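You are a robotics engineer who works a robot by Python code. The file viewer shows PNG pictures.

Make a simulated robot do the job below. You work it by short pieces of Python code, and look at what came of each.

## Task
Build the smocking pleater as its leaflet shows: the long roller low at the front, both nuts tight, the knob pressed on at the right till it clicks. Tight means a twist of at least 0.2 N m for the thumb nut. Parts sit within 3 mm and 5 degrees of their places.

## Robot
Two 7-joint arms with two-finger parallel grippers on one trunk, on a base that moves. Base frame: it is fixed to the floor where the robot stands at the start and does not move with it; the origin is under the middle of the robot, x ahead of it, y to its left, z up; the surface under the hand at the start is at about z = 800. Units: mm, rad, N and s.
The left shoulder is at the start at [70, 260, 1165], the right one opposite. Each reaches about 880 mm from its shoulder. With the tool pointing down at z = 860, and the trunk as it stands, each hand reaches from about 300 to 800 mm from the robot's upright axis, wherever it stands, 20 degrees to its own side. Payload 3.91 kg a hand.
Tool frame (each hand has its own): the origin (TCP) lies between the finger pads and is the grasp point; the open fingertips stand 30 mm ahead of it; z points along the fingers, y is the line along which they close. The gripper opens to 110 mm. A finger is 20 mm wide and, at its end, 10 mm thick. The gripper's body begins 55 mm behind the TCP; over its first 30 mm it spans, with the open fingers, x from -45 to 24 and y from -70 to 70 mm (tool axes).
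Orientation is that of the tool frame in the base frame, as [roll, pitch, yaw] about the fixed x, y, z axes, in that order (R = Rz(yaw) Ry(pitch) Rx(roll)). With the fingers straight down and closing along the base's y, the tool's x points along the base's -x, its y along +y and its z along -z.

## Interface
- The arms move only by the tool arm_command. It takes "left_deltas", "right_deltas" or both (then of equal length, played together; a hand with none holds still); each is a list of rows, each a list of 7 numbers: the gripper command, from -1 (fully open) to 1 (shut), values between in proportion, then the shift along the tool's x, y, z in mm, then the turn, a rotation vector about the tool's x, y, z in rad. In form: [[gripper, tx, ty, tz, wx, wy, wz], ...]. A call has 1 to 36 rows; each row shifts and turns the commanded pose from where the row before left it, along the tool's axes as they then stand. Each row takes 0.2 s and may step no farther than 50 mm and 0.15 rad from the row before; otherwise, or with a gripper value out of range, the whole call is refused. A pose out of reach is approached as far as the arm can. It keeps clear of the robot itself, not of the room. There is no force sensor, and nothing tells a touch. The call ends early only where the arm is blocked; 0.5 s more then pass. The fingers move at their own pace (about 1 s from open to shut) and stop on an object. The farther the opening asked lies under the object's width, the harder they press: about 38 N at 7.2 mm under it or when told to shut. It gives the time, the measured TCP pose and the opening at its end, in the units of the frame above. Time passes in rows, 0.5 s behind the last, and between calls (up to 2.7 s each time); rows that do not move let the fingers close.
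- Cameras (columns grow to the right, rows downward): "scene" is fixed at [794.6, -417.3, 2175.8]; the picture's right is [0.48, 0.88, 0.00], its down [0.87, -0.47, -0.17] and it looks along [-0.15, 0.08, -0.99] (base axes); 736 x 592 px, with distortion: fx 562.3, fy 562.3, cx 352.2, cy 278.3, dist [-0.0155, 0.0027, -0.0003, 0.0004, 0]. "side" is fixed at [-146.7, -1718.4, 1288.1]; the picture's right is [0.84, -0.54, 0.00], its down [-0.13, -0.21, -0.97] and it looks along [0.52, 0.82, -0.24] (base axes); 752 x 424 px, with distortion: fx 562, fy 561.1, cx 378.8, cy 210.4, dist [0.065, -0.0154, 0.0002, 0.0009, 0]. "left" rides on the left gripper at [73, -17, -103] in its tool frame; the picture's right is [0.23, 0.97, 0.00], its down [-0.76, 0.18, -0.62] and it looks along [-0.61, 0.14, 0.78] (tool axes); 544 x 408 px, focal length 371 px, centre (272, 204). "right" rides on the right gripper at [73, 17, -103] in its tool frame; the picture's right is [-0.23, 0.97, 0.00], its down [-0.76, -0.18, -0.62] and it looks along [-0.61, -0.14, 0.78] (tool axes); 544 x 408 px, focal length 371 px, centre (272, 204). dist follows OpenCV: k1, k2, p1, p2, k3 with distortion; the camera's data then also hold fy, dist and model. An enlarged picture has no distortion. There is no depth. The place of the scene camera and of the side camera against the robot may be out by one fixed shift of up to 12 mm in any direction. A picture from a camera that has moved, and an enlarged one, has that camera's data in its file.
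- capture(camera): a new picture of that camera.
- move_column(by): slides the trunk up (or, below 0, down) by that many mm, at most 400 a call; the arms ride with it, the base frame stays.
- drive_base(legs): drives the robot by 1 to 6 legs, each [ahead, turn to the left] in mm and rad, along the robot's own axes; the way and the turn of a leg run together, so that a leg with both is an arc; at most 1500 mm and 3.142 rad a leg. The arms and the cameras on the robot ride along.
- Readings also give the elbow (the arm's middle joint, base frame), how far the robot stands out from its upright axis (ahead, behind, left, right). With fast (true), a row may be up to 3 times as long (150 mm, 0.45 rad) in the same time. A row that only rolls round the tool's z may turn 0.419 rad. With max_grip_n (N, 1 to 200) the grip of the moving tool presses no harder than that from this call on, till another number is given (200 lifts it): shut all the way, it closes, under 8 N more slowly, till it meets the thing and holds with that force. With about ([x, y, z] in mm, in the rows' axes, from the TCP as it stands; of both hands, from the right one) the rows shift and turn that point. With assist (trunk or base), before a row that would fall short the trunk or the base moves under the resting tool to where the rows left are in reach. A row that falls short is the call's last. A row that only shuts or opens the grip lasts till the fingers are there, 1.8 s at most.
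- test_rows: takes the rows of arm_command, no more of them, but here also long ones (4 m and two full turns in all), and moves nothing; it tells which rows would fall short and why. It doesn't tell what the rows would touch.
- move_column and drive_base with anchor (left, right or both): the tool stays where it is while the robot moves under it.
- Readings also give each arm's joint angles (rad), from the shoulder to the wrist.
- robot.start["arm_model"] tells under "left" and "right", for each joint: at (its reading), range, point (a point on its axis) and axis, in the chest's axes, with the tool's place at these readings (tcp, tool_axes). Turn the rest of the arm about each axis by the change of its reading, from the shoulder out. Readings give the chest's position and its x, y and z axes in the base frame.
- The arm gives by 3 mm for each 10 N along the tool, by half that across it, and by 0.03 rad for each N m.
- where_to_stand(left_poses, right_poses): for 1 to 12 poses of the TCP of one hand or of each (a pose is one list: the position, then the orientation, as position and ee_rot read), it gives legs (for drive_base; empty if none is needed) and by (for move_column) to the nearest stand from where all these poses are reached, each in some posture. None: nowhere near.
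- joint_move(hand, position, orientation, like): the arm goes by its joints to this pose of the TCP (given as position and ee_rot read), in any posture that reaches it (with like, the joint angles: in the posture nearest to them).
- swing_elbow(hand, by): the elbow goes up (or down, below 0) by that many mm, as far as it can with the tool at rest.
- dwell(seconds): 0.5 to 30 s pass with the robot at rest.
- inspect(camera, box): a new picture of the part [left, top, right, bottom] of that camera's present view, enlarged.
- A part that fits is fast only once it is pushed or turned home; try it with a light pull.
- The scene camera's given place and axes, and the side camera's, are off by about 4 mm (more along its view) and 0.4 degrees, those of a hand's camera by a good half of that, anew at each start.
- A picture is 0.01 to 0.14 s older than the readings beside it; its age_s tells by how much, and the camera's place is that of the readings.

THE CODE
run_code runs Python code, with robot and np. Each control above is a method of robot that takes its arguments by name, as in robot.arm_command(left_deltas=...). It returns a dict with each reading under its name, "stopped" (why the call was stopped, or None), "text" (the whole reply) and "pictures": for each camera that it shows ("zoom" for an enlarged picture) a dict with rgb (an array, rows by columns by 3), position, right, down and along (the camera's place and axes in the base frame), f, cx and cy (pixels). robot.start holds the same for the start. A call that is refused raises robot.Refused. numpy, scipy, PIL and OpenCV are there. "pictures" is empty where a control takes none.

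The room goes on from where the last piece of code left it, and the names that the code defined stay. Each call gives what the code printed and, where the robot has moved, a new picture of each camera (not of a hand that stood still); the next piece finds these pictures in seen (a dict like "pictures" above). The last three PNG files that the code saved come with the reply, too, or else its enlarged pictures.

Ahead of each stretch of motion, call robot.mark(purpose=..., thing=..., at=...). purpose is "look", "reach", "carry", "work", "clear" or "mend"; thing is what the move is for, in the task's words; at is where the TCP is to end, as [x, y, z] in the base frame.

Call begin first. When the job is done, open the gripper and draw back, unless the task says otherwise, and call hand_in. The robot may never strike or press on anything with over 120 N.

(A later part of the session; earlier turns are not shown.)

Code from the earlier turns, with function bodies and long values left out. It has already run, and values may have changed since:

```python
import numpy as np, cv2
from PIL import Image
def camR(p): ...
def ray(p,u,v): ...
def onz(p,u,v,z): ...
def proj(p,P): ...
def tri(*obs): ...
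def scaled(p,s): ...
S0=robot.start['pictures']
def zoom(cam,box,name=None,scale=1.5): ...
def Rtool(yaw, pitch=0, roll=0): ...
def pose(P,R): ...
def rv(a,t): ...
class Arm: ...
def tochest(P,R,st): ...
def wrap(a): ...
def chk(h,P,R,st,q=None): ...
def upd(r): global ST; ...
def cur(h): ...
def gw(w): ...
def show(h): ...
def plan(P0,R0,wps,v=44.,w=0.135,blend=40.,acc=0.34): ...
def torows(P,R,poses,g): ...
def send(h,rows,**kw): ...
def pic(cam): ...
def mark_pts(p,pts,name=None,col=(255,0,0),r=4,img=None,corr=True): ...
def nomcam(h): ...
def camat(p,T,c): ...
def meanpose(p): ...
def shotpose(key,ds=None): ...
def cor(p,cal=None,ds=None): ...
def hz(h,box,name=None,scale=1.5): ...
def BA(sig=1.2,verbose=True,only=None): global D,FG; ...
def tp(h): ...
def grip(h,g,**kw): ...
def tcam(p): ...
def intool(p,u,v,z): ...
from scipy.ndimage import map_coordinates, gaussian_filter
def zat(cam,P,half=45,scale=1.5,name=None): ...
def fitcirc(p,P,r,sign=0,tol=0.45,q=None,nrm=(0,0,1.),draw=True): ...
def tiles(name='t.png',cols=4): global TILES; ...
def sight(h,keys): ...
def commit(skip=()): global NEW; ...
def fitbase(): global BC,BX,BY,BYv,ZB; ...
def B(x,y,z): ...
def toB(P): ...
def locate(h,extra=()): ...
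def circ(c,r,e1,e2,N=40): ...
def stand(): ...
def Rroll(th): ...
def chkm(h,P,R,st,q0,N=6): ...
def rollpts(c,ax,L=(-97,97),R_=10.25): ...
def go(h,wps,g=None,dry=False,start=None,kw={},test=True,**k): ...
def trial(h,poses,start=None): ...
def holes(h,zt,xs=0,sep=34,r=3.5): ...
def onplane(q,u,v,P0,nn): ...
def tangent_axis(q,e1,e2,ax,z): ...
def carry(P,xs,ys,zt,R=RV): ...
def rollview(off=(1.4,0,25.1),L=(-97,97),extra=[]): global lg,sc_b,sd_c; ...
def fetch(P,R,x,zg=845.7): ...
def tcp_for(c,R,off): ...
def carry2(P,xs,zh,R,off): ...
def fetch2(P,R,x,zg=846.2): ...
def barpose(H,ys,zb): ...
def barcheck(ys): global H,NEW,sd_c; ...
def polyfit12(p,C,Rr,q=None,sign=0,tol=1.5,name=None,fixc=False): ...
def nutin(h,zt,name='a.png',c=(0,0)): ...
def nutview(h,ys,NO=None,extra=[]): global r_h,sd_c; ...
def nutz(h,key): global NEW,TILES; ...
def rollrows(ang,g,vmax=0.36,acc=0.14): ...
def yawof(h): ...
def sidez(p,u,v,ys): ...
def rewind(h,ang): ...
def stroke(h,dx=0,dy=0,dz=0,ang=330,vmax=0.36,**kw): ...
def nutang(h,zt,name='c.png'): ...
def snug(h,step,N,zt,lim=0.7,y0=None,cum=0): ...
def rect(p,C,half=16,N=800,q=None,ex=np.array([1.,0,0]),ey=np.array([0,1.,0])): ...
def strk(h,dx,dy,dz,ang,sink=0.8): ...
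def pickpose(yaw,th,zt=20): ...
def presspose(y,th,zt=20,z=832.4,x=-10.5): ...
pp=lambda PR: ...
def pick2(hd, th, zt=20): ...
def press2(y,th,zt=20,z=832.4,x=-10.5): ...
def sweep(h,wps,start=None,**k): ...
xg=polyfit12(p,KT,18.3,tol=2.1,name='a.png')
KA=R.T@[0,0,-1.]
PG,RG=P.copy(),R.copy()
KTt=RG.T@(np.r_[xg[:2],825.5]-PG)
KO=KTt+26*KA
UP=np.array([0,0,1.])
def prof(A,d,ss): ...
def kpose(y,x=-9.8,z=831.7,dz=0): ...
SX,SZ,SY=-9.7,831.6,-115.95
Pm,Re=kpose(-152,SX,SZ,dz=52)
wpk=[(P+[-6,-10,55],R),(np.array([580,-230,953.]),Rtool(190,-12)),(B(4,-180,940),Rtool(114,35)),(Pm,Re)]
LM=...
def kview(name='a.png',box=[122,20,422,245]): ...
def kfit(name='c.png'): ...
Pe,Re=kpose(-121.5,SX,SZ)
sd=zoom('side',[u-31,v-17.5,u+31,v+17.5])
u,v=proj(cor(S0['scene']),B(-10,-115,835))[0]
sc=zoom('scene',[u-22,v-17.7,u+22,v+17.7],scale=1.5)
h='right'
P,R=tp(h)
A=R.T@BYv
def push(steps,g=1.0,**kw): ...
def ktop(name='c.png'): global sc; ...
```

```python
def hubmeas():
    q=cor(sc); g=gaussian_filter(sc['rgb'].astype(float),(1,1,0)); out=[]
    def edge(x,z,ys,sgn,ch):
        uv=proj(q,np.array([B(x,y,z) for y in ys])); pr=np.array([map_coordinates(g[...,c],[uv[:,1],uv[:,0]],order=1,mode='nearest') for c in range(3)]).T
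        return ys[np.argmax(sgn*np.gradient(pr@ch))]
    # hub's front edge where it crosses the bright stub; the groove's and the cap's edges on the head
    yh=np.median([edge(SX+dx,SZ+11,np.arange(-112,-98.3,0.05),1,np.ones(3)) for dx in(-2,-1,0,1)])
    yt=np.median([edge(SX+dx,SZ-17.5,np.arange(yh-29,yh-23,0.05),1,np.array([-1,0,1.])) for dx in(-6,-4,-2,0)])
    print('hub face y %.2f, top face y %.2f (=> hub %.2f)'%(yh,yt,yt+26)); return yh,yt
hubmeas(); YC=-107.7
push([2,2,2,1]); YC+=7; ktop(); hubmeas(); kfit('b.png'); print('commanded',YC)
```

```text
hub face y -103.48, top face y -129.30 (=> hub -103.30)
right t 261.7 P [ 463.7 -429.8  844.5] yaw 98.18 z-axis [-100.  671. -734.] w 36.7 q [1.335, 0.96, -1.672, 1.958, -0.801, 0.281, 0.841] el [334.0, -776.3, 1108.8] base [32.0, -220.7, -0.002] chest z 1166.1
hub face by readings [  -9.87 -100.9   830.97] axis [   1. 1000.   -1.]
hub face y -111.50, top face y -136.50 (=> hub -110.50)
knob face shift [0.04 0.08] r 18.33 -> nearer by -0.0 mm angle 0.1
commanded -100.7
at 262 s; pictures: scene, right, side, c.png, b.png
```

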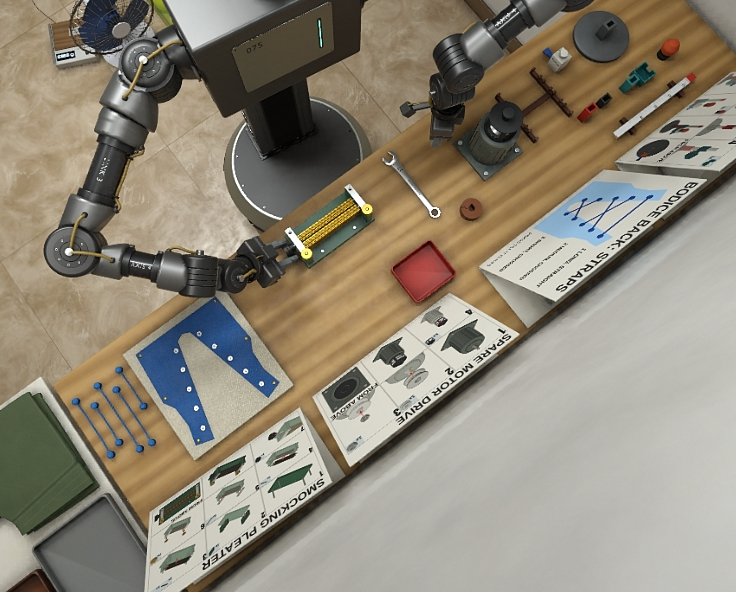

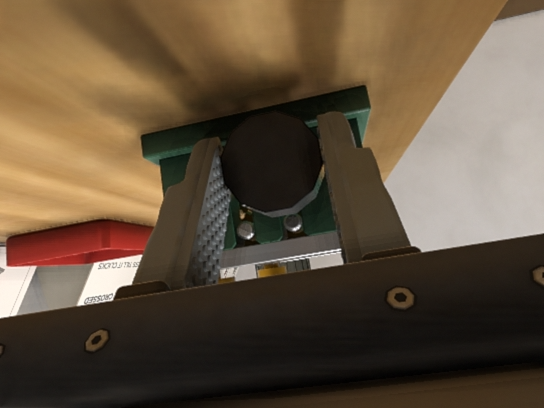

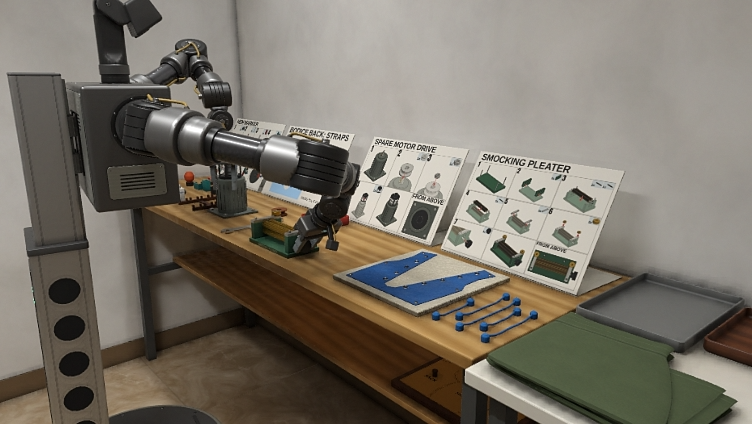

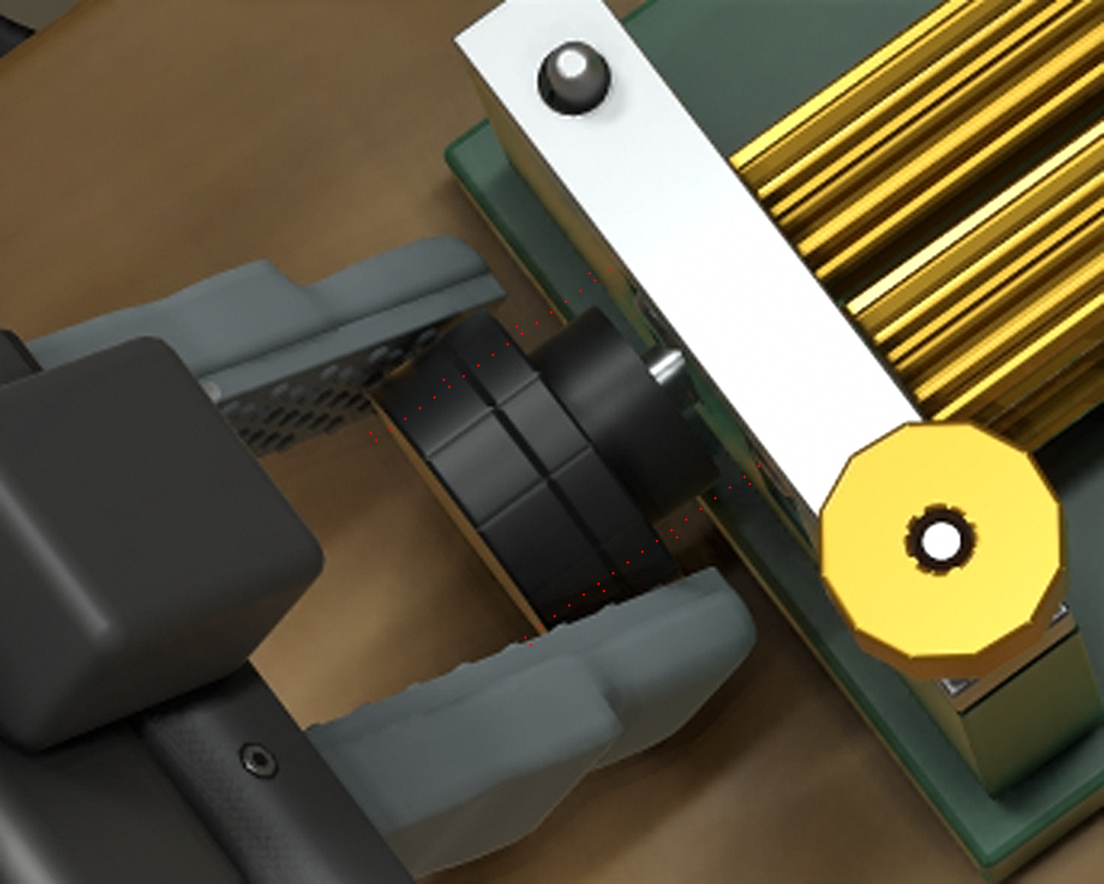

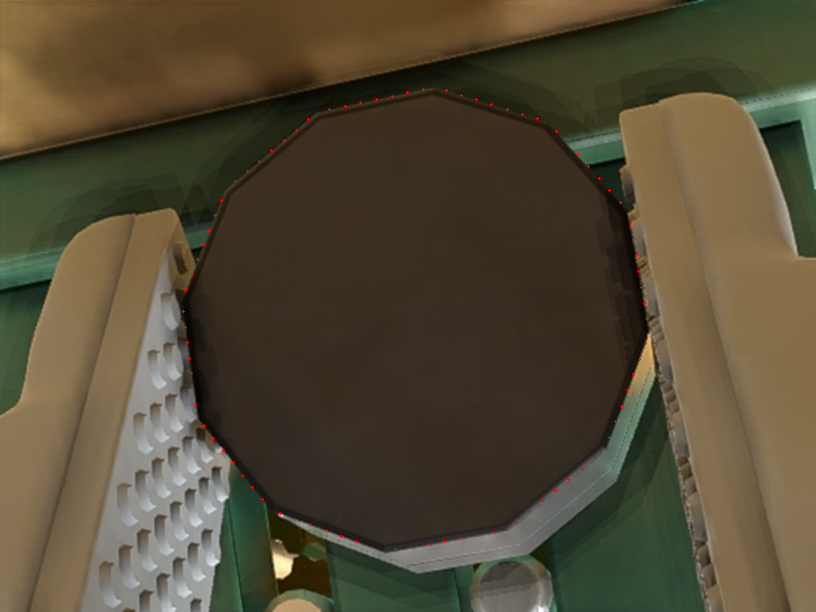

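```python
REF=sc['rgb'].astype(np.float32).mean(2).copy()
def ktrack():
    g=sc['rgb'].astype(np.float32).mean(2); T=REF[375:530,470:590]
    m=cv2.matchTemplate(g[275:630,370:690],T,cv2.TM_CCOEFF_NORMED); j,i=np.unravel_index(m.argmax(),m.shape)
    f=lambda a,b,c:0.5*(a-c)/(a-2*b+c)
    d=np.array([i+f(*m[j,i-1:i+2])-100,j+f(*m[j-1:j+2,i])-100]); q=cor(sc)
    J=np.array([proj(q,B(SX+1,-115,848))[0]-proj(q,B(SX,-115,848))[0],proj(q,B(SX,-114,848))[0]-proj(q,B(SX,-115,848))[0]]).T
    s=np.linalg.solve(J,d); print('   knob: hub face y %.2f (x shift %.2f) match %.2f | commanded %.1f, lag %.1f mm'%(-101.1+s[1],s[0],m.max(),YC,YC+0.4*0-(-101.1+s[1]))); return -101.1+s[1]
DN=tp(h)[1].T@-UP
def press(s,k=0.25):
    global YC
    d=A*s+DN*s*k; r=send(h,[[1.,*[float(v) for v in d/2],0,0,0]]*2); YC+=s; show(h); ktop(); return ktrack()
ys=[]
for i in range(3): ys.append(press(2.0))
kfit('b.png'); pm=kview(box=[122,60,422,285])
```

```text
right t 262.3 P [ 462.6 -429.9  844.4] yaw 98.18 z-axis [-100.  671. -734.] w 36.7 q [1.335, 0.958, -1.672, 1.96, -0.801, 0.279, 0.843] el [332.4, -775.4, 1103.6] base [32.0, -220.7, -0.002] chest z 1167.6
hub face by readings [ -10.97 -100.85  830.87] axis [   1. 1000.   -1.]
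   knob: hub face y -100.11 (x shift -0.53) match 0.99 | commanded -98.7, lag 1.4 mm
right t 262.9 P [ 462.6 -429.9  844.4] yaw 98.18 z-axis [ -98.  672. -734.] w 36.7 q [1.335, 0.958, -1.67, 1.963, -0.801, 0.276, 0.845] el [332.4, -775.4, 1103.6] base [32.0, -220.7, -0.002] chest z 1166.4
hub face by readings [ -10.9  -100.85  830.87] axis [   2. 1000.   -1.]
   knob: hub face y -100.10 (x shift -0.51) match 0.99 | commanded -96.7, lag 3.4 mm
right t 263.4 P [ 462.6 -429.9  844.4] yaw 98.18 z-axis [ -98.  672. -734.] w 36.7 q [1.333, 0.956, -1.669, 1.963, -0.803, 0.276, 0.846] el [331.5, -777.7, 1104.0] base [32.0, -220.7, -0.002] chest z 1164.7
hub face by readings [ -10.9  -100.85  830.87] axis [   2. 1000.   -1.]
   knob: hub face y -100.10 (x shift -0.59) match 0.99 | commanded -94.7, lag 5.4 mm
knob face shift [0.03 0.1 ] r 18.32 -> nearer by -0.0 mm angle 0.0
hub face [ -10.59 -100.58  830.78] axis [ 0.  1. -0.]
at 263 s; pictures: scene, side, c.png, b.png, a.png
```

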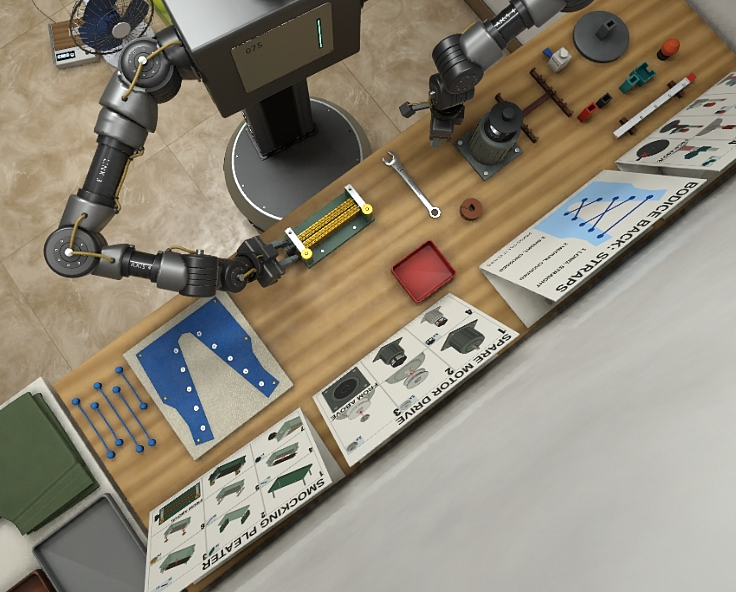

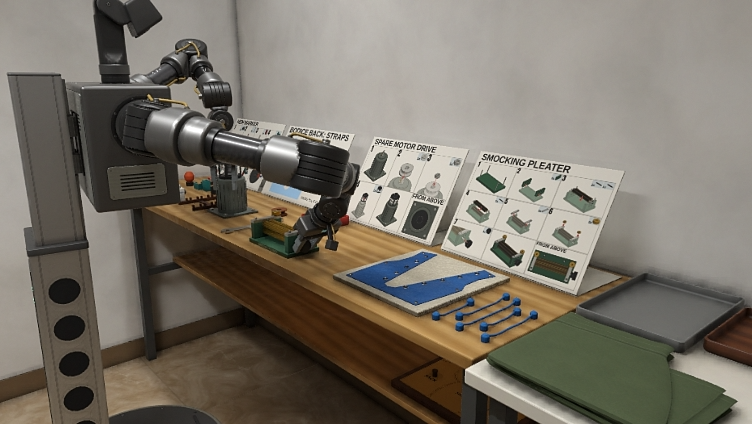

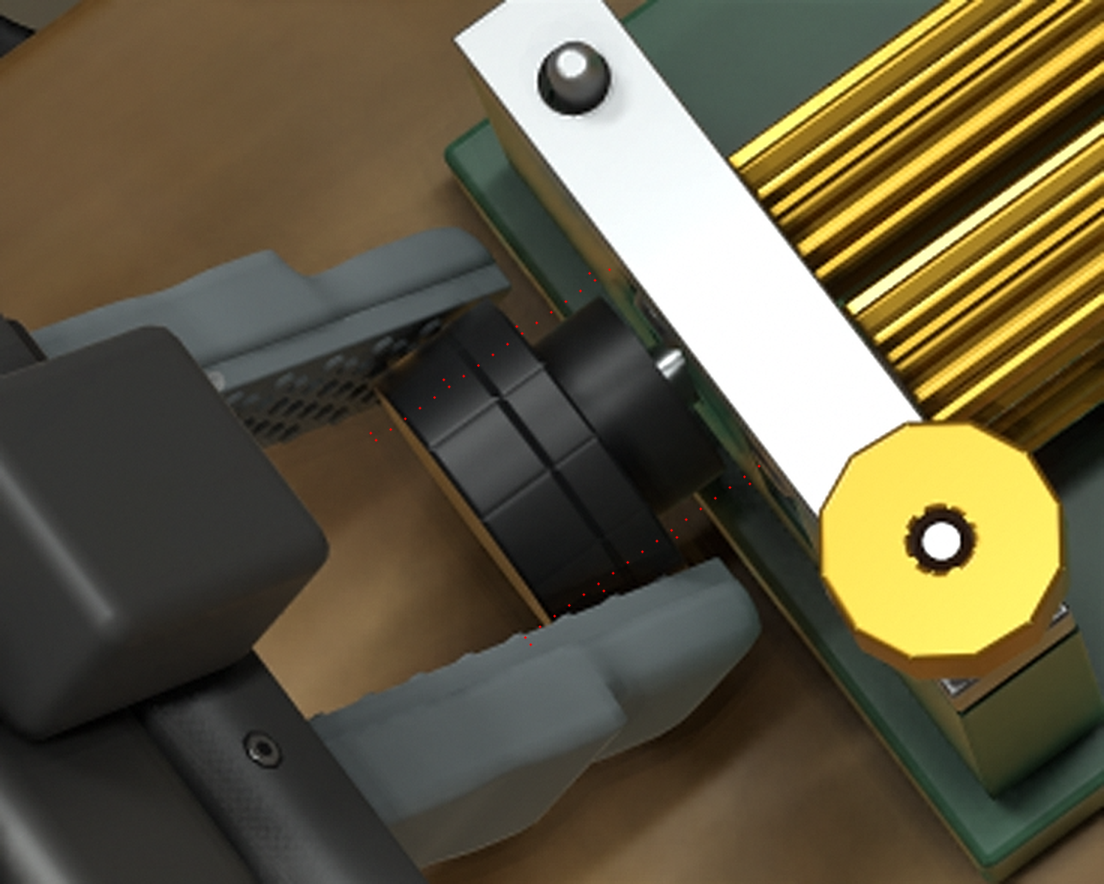

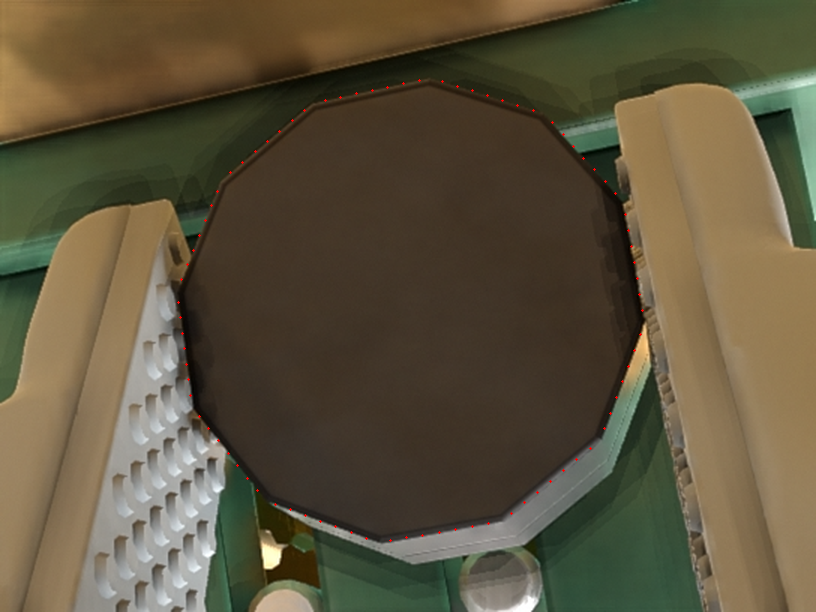

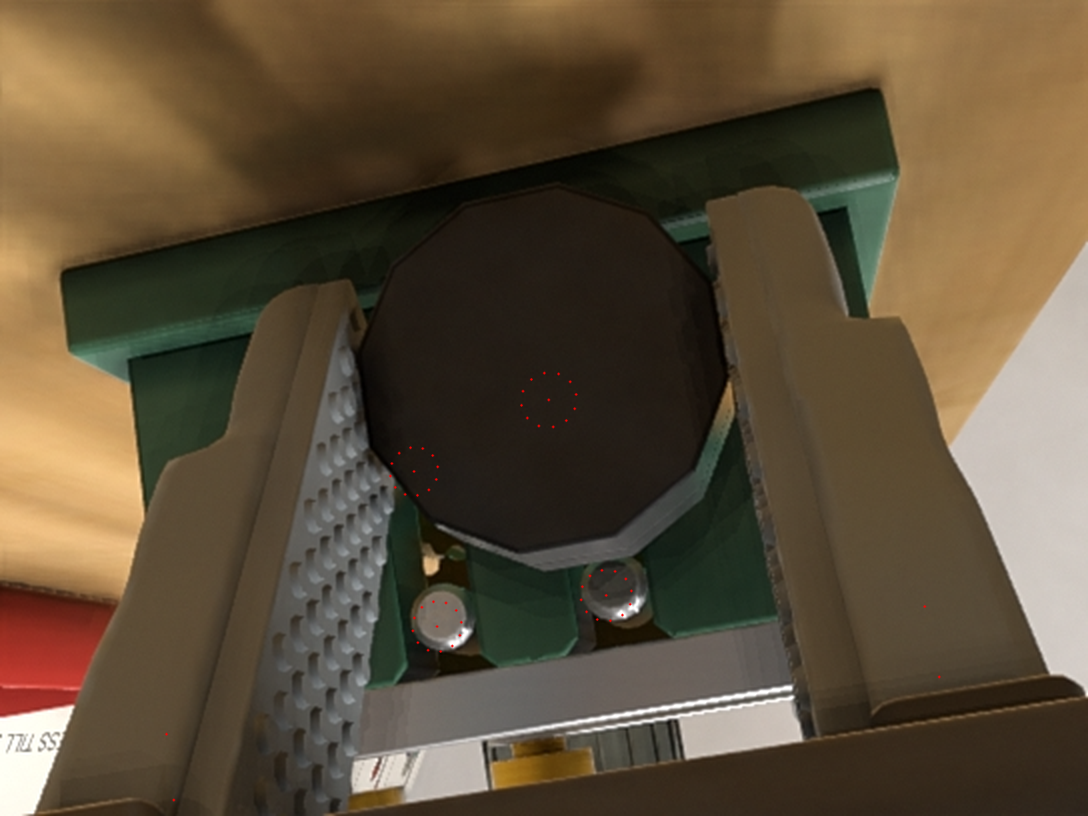

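```python
lf=zoom('side',[522,245,586,293],'a.png',scale=1.8)
u,v=proj(cor(S0['side']),B(-10,80,838))[0]; sl=zoom('side',[u-14,v-8,u+14,v+8],scale=1.5)
mark_pts(sl,circ(B(-10,82,831.7),10,BX,UP,36)+circ(B(-10,80,831.7),10,BX,UP,18),'b.png',r=1)
print(lf['rgb'].shape)
```

```text
(758, 1354, 3)
at 263 s; pictures: a.png, b.png
```

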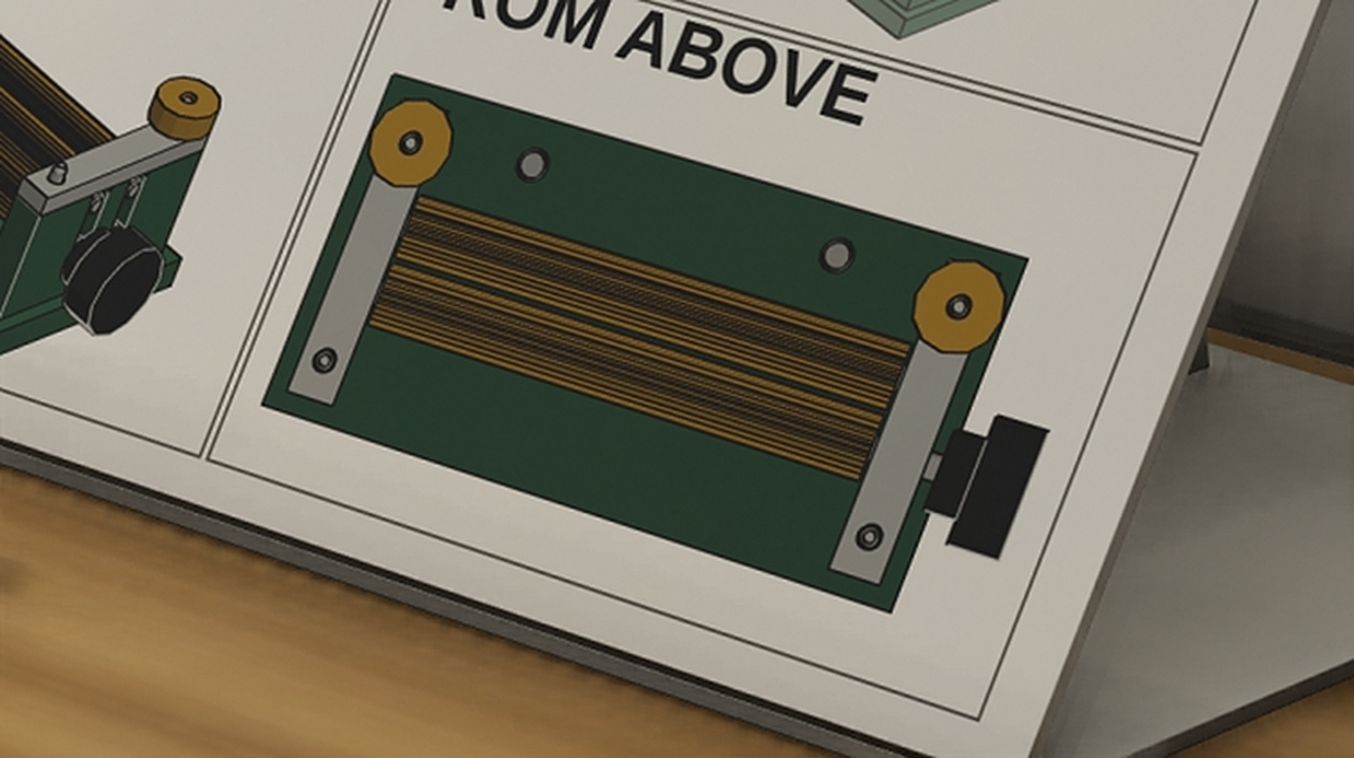

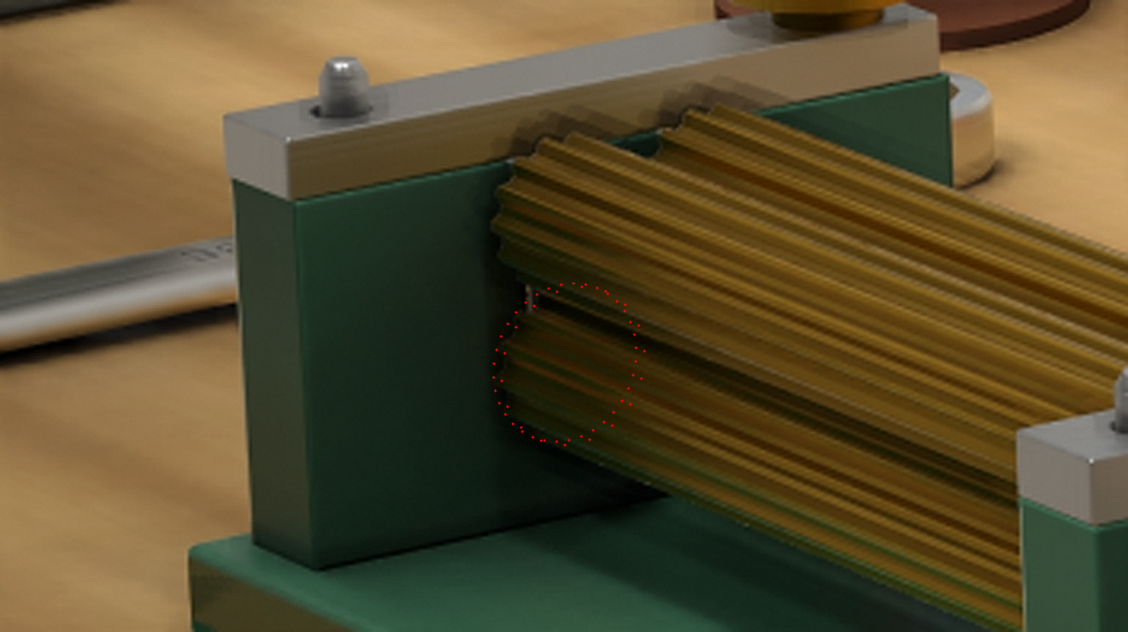

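```python
src=np.float32([[411,143],[959.5,306.5],[869.5,537.5],[324,360]]); dst=np.float32([[-90,-34],[90,-34],[90,34],[-90,34]])
Hm=cv2.getPerspectiveTransform(src,dst)
S=np.array([[14,0,-14*70],[0,14,14*30],[0,0,1.]])
im=cv2.warpPerspective(lf['rgb'],S@Hm,(14*65,14*70),flags=cv2.INTER_CUBIC)
for y in range(72,135,2):
    cv2.line(im,(14*(y-70),0),(14*(y-70),30 if y%10 else 60),(255,0,0),1)
    cv2.line(im,(14*(y-70),14*70),(14*(y-70),14*70-(30 if y%10 else 60)),(255,0,0),1)
Image.fromarray(im).save('a.png')
g=im.astype(float).mean(2)
for nm,xx in(('through stub',10),('through hub',18),('through head',25)):
    pr=gaussian_filter(g[14*(30+xx)-10:14*(30+xx)+10].mean(0),2); gr=np.gradient(pr)
    idx=[i for i in range(3,len(gr)-3) if abs(gr[i])>0.9 and abs(gr[i])==np.abs(gr[i-3:i+4]).max()]
    print(nm,[(round(70+i/14,2),round(gr[i],1)) for i in idx])
```

```text
through stub [(80.07, np.float64(-1.5)), (80.79, np.float64(4.6)), (81.43, np.float64(-2.6)), (82.29, np.float64(7.9)), (83.21, np.float64(-1.3)), (96.29, np.float64(1.7)), (97.21, np.float64(-9.0)), (98.14, np.float64(8.7)), (99.07, np.float64(-1.1)), (100.14, np.float64(1.4)), (101.21, np.float64(-8.0)), (102.21, np.float64(1.4)), (110.29, np.float64(-1.5)), (111.14, np.float64(8.2)), (112.07, np.float64(-8.6)), (112.86, np.float64(1.4)), (126.14, np.float64(-1.1)), (127.36, np.float64(11.5))]
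through hub [(80.21, np.float64(-3.0)), (82.21, np.float64(8.5)), (83.14, np.float64(-1.7)), (96.29, np.float64(1.6)), (97.29, np.float64(-9.4)), (98.21, np.float64(3.3)), (101.21, np.float64(-2.1)), (110.21, np.float64(-1.5)), (111.07, np.float64(8.1)), (112.0, np.float64(-8.6)), (112.86, np.float64(1.3)), (126.14, np.float64(-1.2)), (127.29, np.float64(11.0))]
through head [(81.14, np.float64(-2.8)), (82.21, np.float64(9.7)), (83.14, np.float64(-1.8)), (96.29, np.float64(1.2)), (97.29, np.float64(-9.9)), (98.21, np.float64(3.0)), (103.0, np.float64(-4.2)), (104.07, np.float64(16.8)), (104.93, np.float64(-3.2)), (110.14, np.float64(1.8)), (111.21, np.float64(-13.8)), (112.21, np.float64(1.8)), (126.21, np.float64(-1.2)), (127.29, np.float64(11.1))]
at 263 s; pictures: a.png
```

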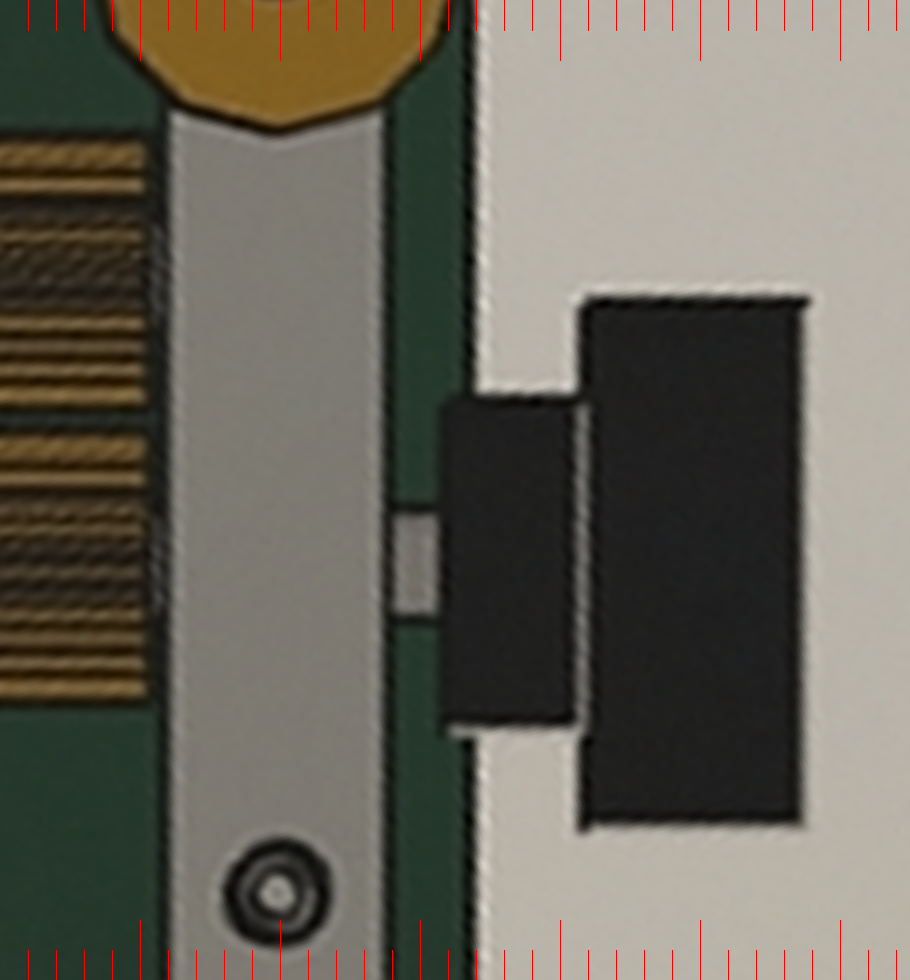

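```python
sl0=sl['rgb'].copy()
press(2.5)
d=-(A*8.5+DN*8.5*0.25); send(h,[[1.,*[float(v) for v in d/3],0,0,0]]*3); YC-=8.5; show(h); ktop(); ktrack()
robot.mark(purpose='work',thing='knob',at=[float(x) for x in kpose(-103,SX,SZ)[0]])
for s in (-2.5,-1.5):
    y=press(s,0)
kfit('a.png')
u,v=proj(cor(S0['side']),B(-10,80,838))[0]; sl=zoom('side',[u-14,v-8,u+14,v+8],scale=1.5)
Image.fromarray(np.hstack([sl0[100:520,380:780],sl['rgb'][100:520,380:780]])).save('b.png')
```

```text
right t 264.0 P [ 462.6 -429.9  844.4] yaw 98.01 z-axis [ -99.  672. -734.] w 36.7 q [1.335, 0.955, -1.669, 1.963, -0.805, 0.274, 0.848] el [331.9, -774.9, 1106.6] base [32.0, -220.7, -0.002] chest z 1164.7
hub face by readings [ -10.9  -100.83  830.9 ] axis [   3. 1000.   -0.]
   knob: hub face y -100.10 (x shift -0.52) match 0.99 | commanded -92.2, lag 7.9 mm
right t 264.8 P [ 462.6 -429.9  844.5] yaw 98.07 z-axis [ -99.  671. -735.] w 36.7 q [1.333, 0.96, -1.667, 1.963, -0.805, 0.276, 0.845] el [327.8, -777.1, 1107.7] base [31.9, -220.7, -0.0] chest z 1167.3
hub face by readings [ -10.9  -100.86  830.93] axis [   3. 1000.   -2.]
   knob: hub face y -100.09 (x shift -0.51) match 0.99 | commanded -100.7, lag -0.6 mm
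right t 265.4 P [ 462.6 -429.9  844.4] yaw 98.18 z-axis [ -98.  672. -734.] w 36.7 q [1.353, 0.96, -1.7, 1.963, -0.784, 0.283, 0.845] el [332.1, -773.1, 1110.4] base [32.0, -220.7, -0.002] chest z 1165.1
hub face by readings [ -10.9  -100.85  830.87] axis [   2. 1000.   -1.]
   knob: hub face y -100.12 (x shift -0.57) match 1.00 | commanded -103.2, lag -3.1 mm
right t 266.1 P [ 464.8 -431.6  845. ] yaw 98.07 z-axis [ -99.  671. -734.] w 36.7 q [1.353, 0.962, -1.7, 1.958, -0.785, 0.286, 0.841] el [332.1, -773.1, 1110.4] base [32.0, -220.7, -0.002] chest z 1165.1
hub face by readings [  -8.97 -102.84  831.47] axis [   3. 1000.   -1.]
   knob: hub face y -101.01 (x shift -0.51) match 0.99 | commanded -104.7, lag -3.7 mm
knob face shift [0.04 0.1 ] r 18.32 -> nearer by -0.1 mm angle 0.2
at 266 s; pictures: scene, side, c.png, a.png, b.png
```

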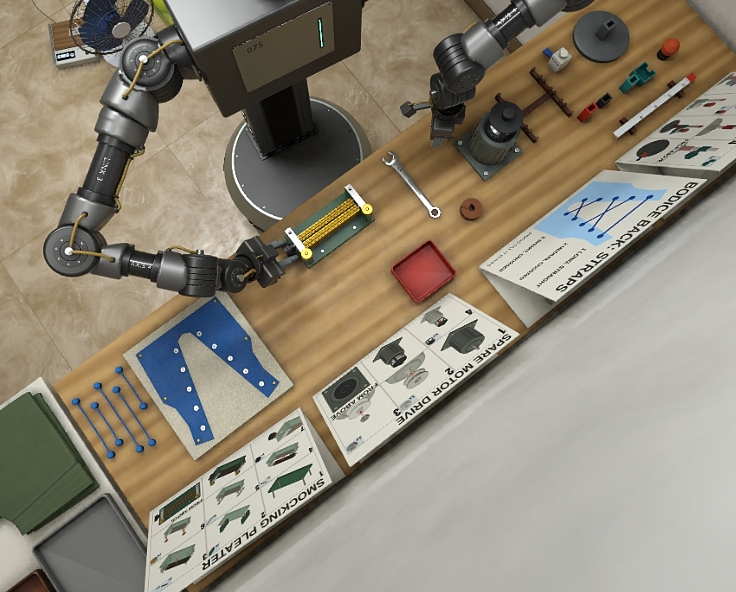

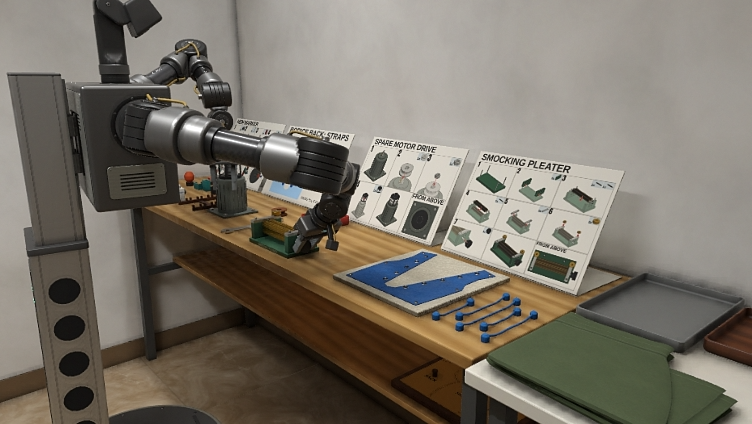

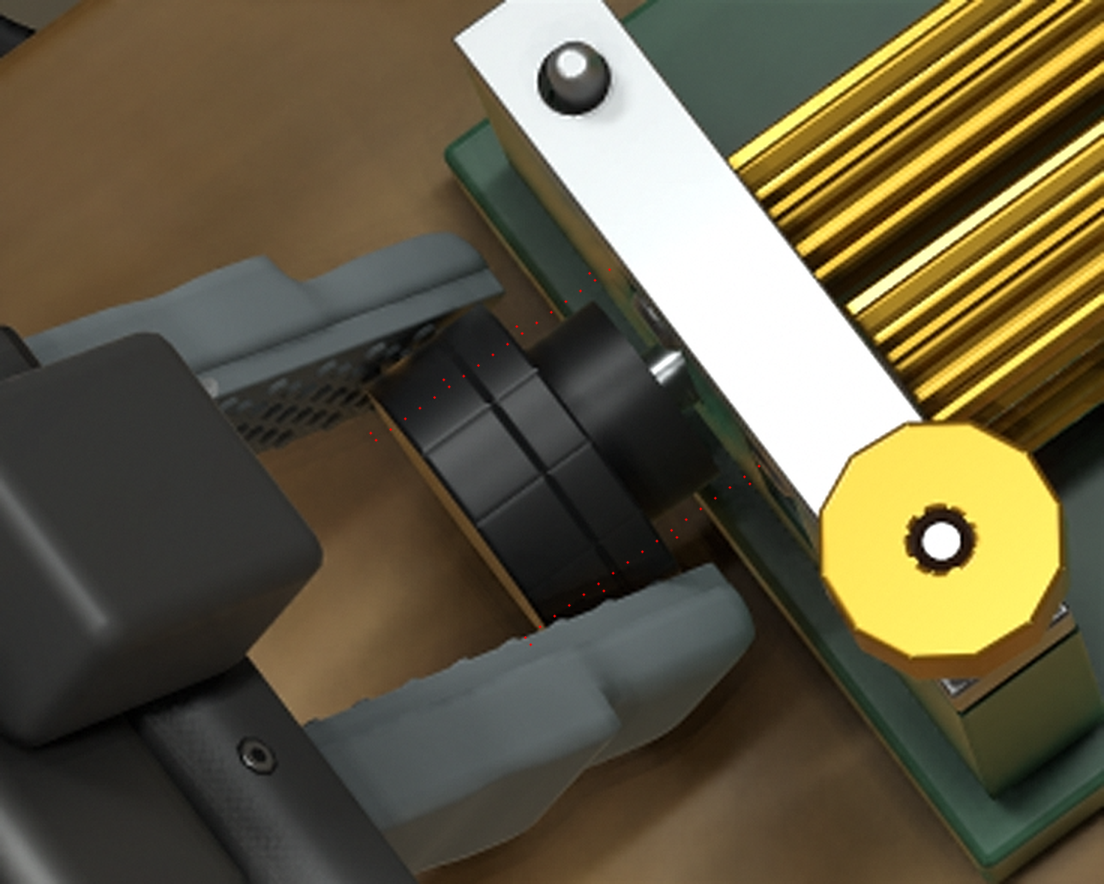

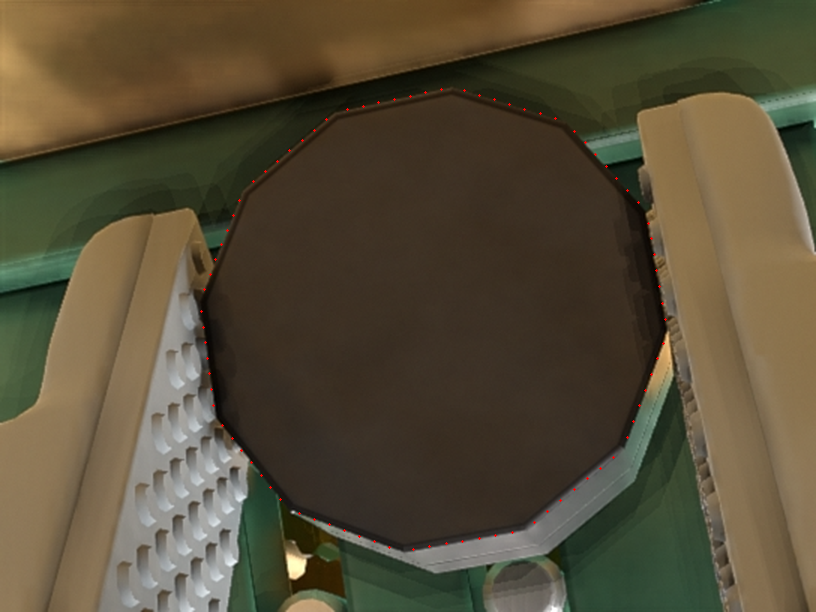

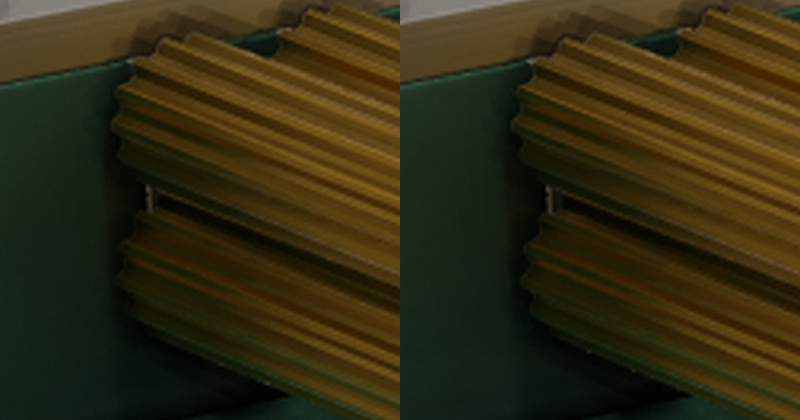

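```python
def rtrack():
    global sl
    u,v=proj(cor(S0['side']),B(-10,80,838))[0]; sl=zoom('side',[u-14,v-8,u+14,v+8],scale=1.5)
    a=gaussian_filter(sl0.astype(np.float32).sum(2),1.5); b=gaussian_filter(sl['rgb'].astype(np.float32).sum(2),1.5)
    f=lambda a,b,c:0.5*(a-c)/(a-2*b+c); q=cor(sl); e=proj(q,B(-20,81,832))[0]-proj(q,B(-20,80,832))[0]; out={}
    for nm,(y0,y1,x0,x1) in {'low roller':(325,420,488,535),'upper roller':(150,265,485,535),'frame':(100,220,215,320)}.items():
        m=cv2.matchTemplate(b[y0-25:y1+25,x0-25:x1+25],a[y0:y1,x0:x1],cv2.TM_CCOEFF_NORMED); j,i=np.unravel_index(m.argmax(),m.shape)
        d=np.array([i+f(*m[j,i-1:i+2])-25,j+f(*m[j-1:j+2,i])-25]); print('  ',nm,'px',d.round(1),'along y %.2f mm'%(d[0]/e[0]),'match %.2f'%m.max())
rtrack(); pm=kview(box=[122,60,422,285])
```

```text
low roller px [2.4 0.9] along y -0.58 mm match 0.95
   upper roller px [0.7 0.1] along y -0.16 mm match 0.99
   frame px [-0.  0.] along y 0.00 mm match 1.00
hub face [ -10.02 -101.92  831.94] axis [ 0.  1. -0.]
at 266 s; pictures: a.png
```

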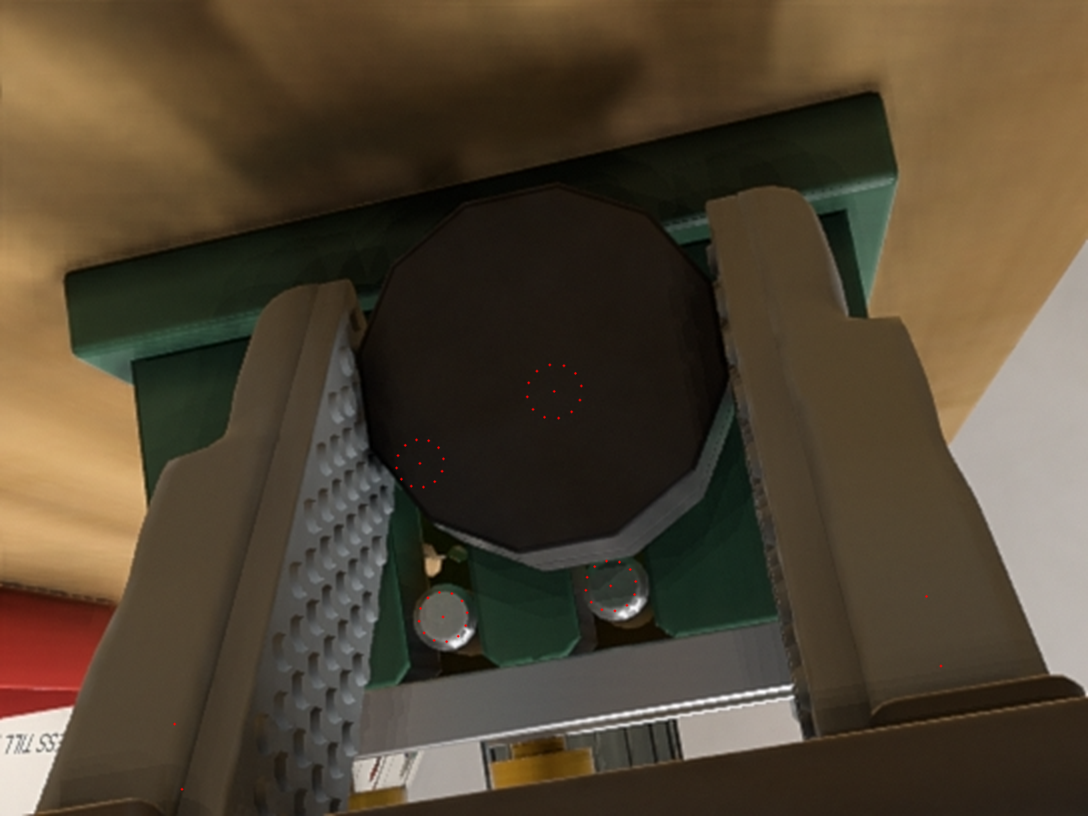

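```python
d=-DN*1.2-A*0.6; send(h,[[1.,*[float(v) for v in d],0,0,0]]); YC-=0.6; show(h); ktop(); ktrack(); rtrack()
Image.fromarray(np.hstack([sl0[100:520,380:780],sl['rgb'][100:520,380:780]])).save('b.png')
```

```text
right t 266.6 P [ 464.  -432.4  844.4] yaw 98.07 z-axis [-101.  671. -734.] w 36.7 q [1.354, 0.963, -1.7, 1.958, -0.787, 0.29, 0.84] el [327.5, -777.9, 1108.8] base [32.0, -220.7, -0.002] chest z 1165.0
hub face by readings [  -9.94 -103.52  830.87] axis [   1. 1000.   -1.]
   knob: hub face y -102.66 (x shift -0.49) match 0.99 | commanded -105.3, lag -2.6 mm
   low roller px [3.3 1.8] along y -0.79 mm match 0.89
   upper roller px [0.8 0.1] along y -0.19 mm match 0.99
   frame px [0. 0.] along y -0.00 mm match 1.00
at 267 s; pictures: scene, side, c.png, b.png
```

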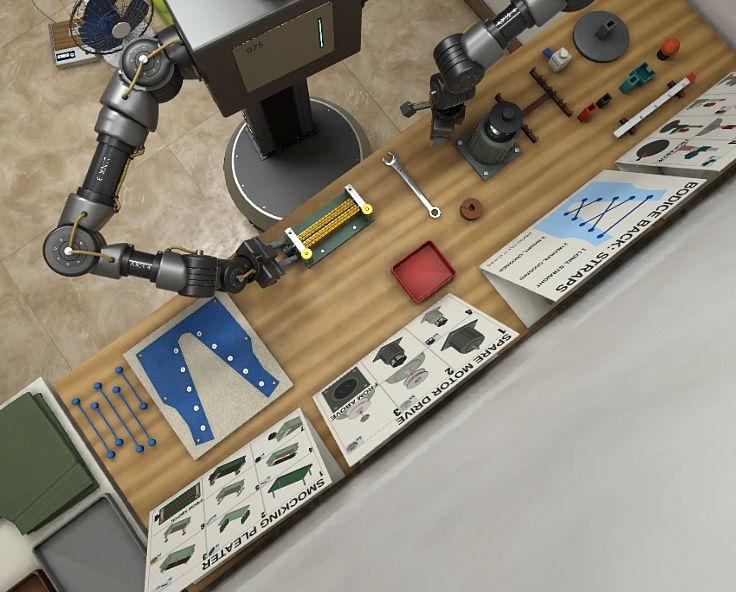

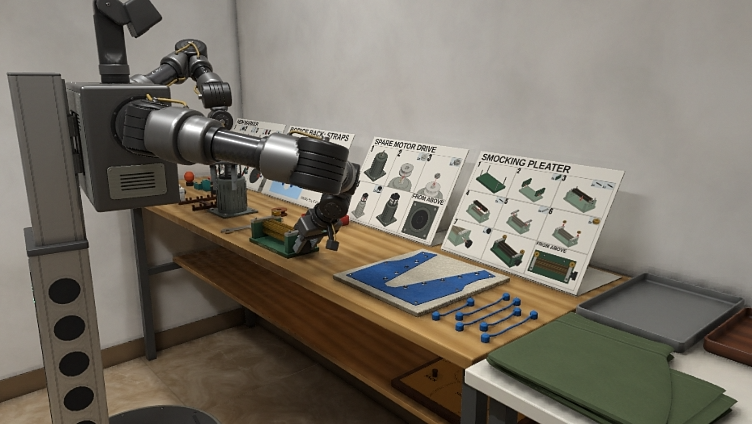

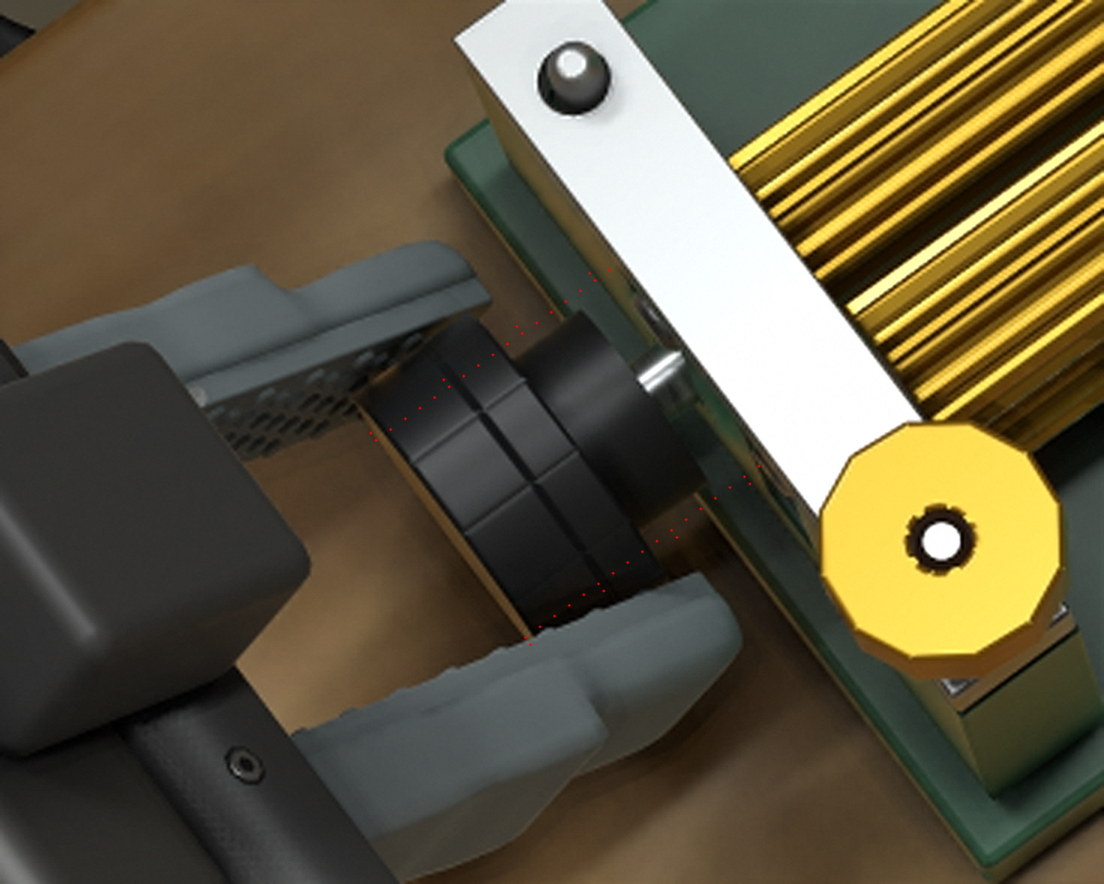

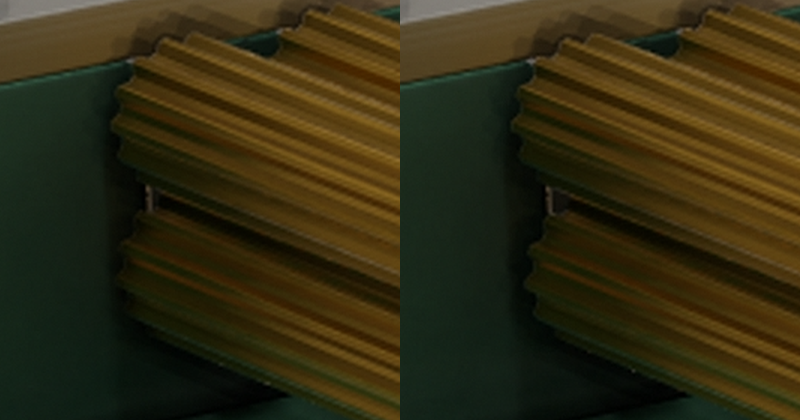

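```python
def enh(a):
    c=a[270:470,470:600].astype(float); c=np.clip((c/110)**0.7*255,0,255).astype(np.uint8); c=cv2.resize(c,None,fx=4,fy=4,interpolation=cv2.INTER_CUBIC)
    for x in range(0,c.shape[1],40): cv2.line(c,(x,0),(x,12),(255,0,0),1); cv2.line(c,(x,400),(x,408),(255,0,0),1)
    return c
Image.fromarray(np.hstack([enh(sl0),enh(sl['rgb'])])).save('a.png')
q=cor(sl); print('px per mm along y',proj(q,B(-20,81,832))[0]-proj(q,B(-20,80,832))[0])
for a in (sl0,sl['rgb']):
    g=gaussian_filter(a.astype(float),(1.2,1.2,0)); m=g[...,0]/(g[...,1]+1)
    print([int(480+np.argmax(m[y,480:560]>0.85)) for y in range(335,420,6)])
```

```text
px per mm along y [-4.12 -1.71]
[510, 499, 498, 507, 505, 504, 500, 497, 504, 521, 534, 513, 508, 521, 534]
[524, 515, 510, 515, 516, 517, 514, 507, 507, 521, 533, 531, 518, 527, 534]
at 267 s; pictures: a.png
```

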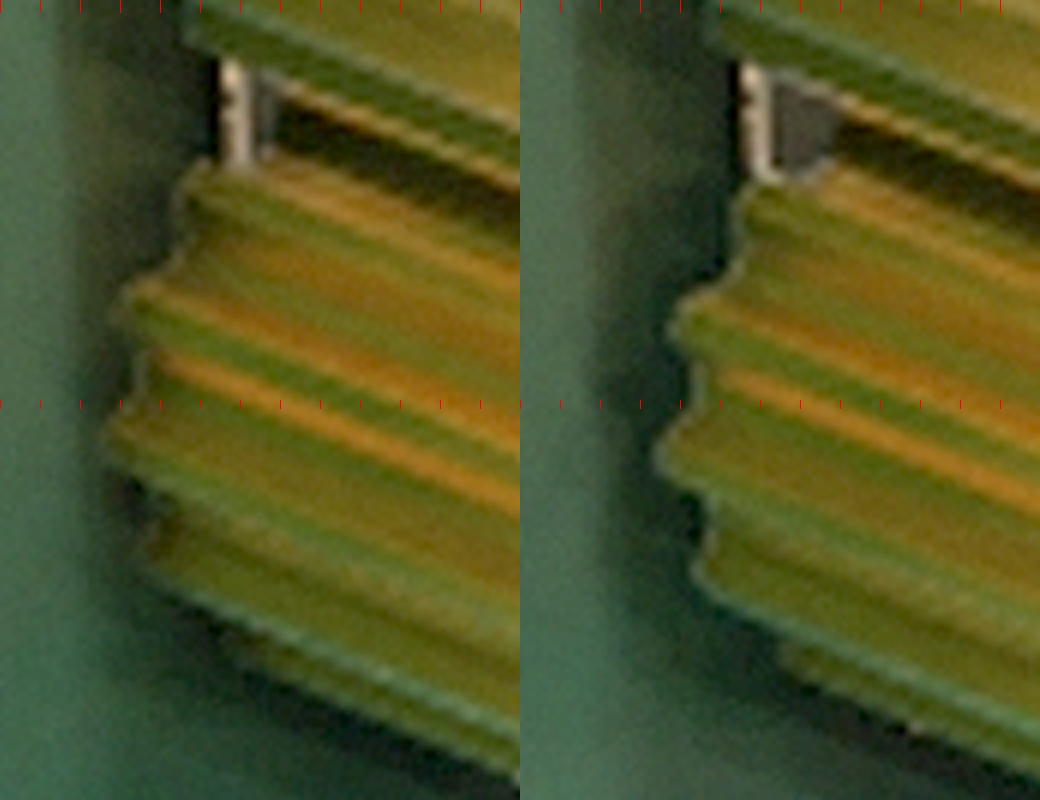

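```python
d=-DN*0.4-A*1.5; send(h,[[1.,*[float(v) for v in d],0,0,0]]); YC-=1.5; show(h); ktop(); ktrack(); rtrack()
Image.fromarray(np.hstack([enh(sl0),enh(sl['rgb'])])).save('a.png')
```

```text
right t 267.0 P [ 464.  -432.4  844.4] yaw 98.07 z-axis [-101.  671. -734.] w 36.7 q [1.354, 0.963, -1.7, 1.958, -0.787, 0.29, 0.84] el [327.5, -777.9, 1108.8] base [32.0, -220.7, -0.002] chest z 1165.1
hub face by readings [  -9.94 -103.52  830.87] axis [   1. 1000.   -1.]
   knob: hub face y -102.82 (x shift -0.47) match 1.00 | commanded -106.8, lag -4.0 mm
   low roller px [3.7 2.3] along y -0.90 mm match 0.88
   upper roller px [ 0.8 -0. ] along y -0.19 mm match 0.99
   frame px [ 0. -0.] along y -0.00 mm match 1.00
at 267 s; pictures: scene, side, c.png, a.png
```

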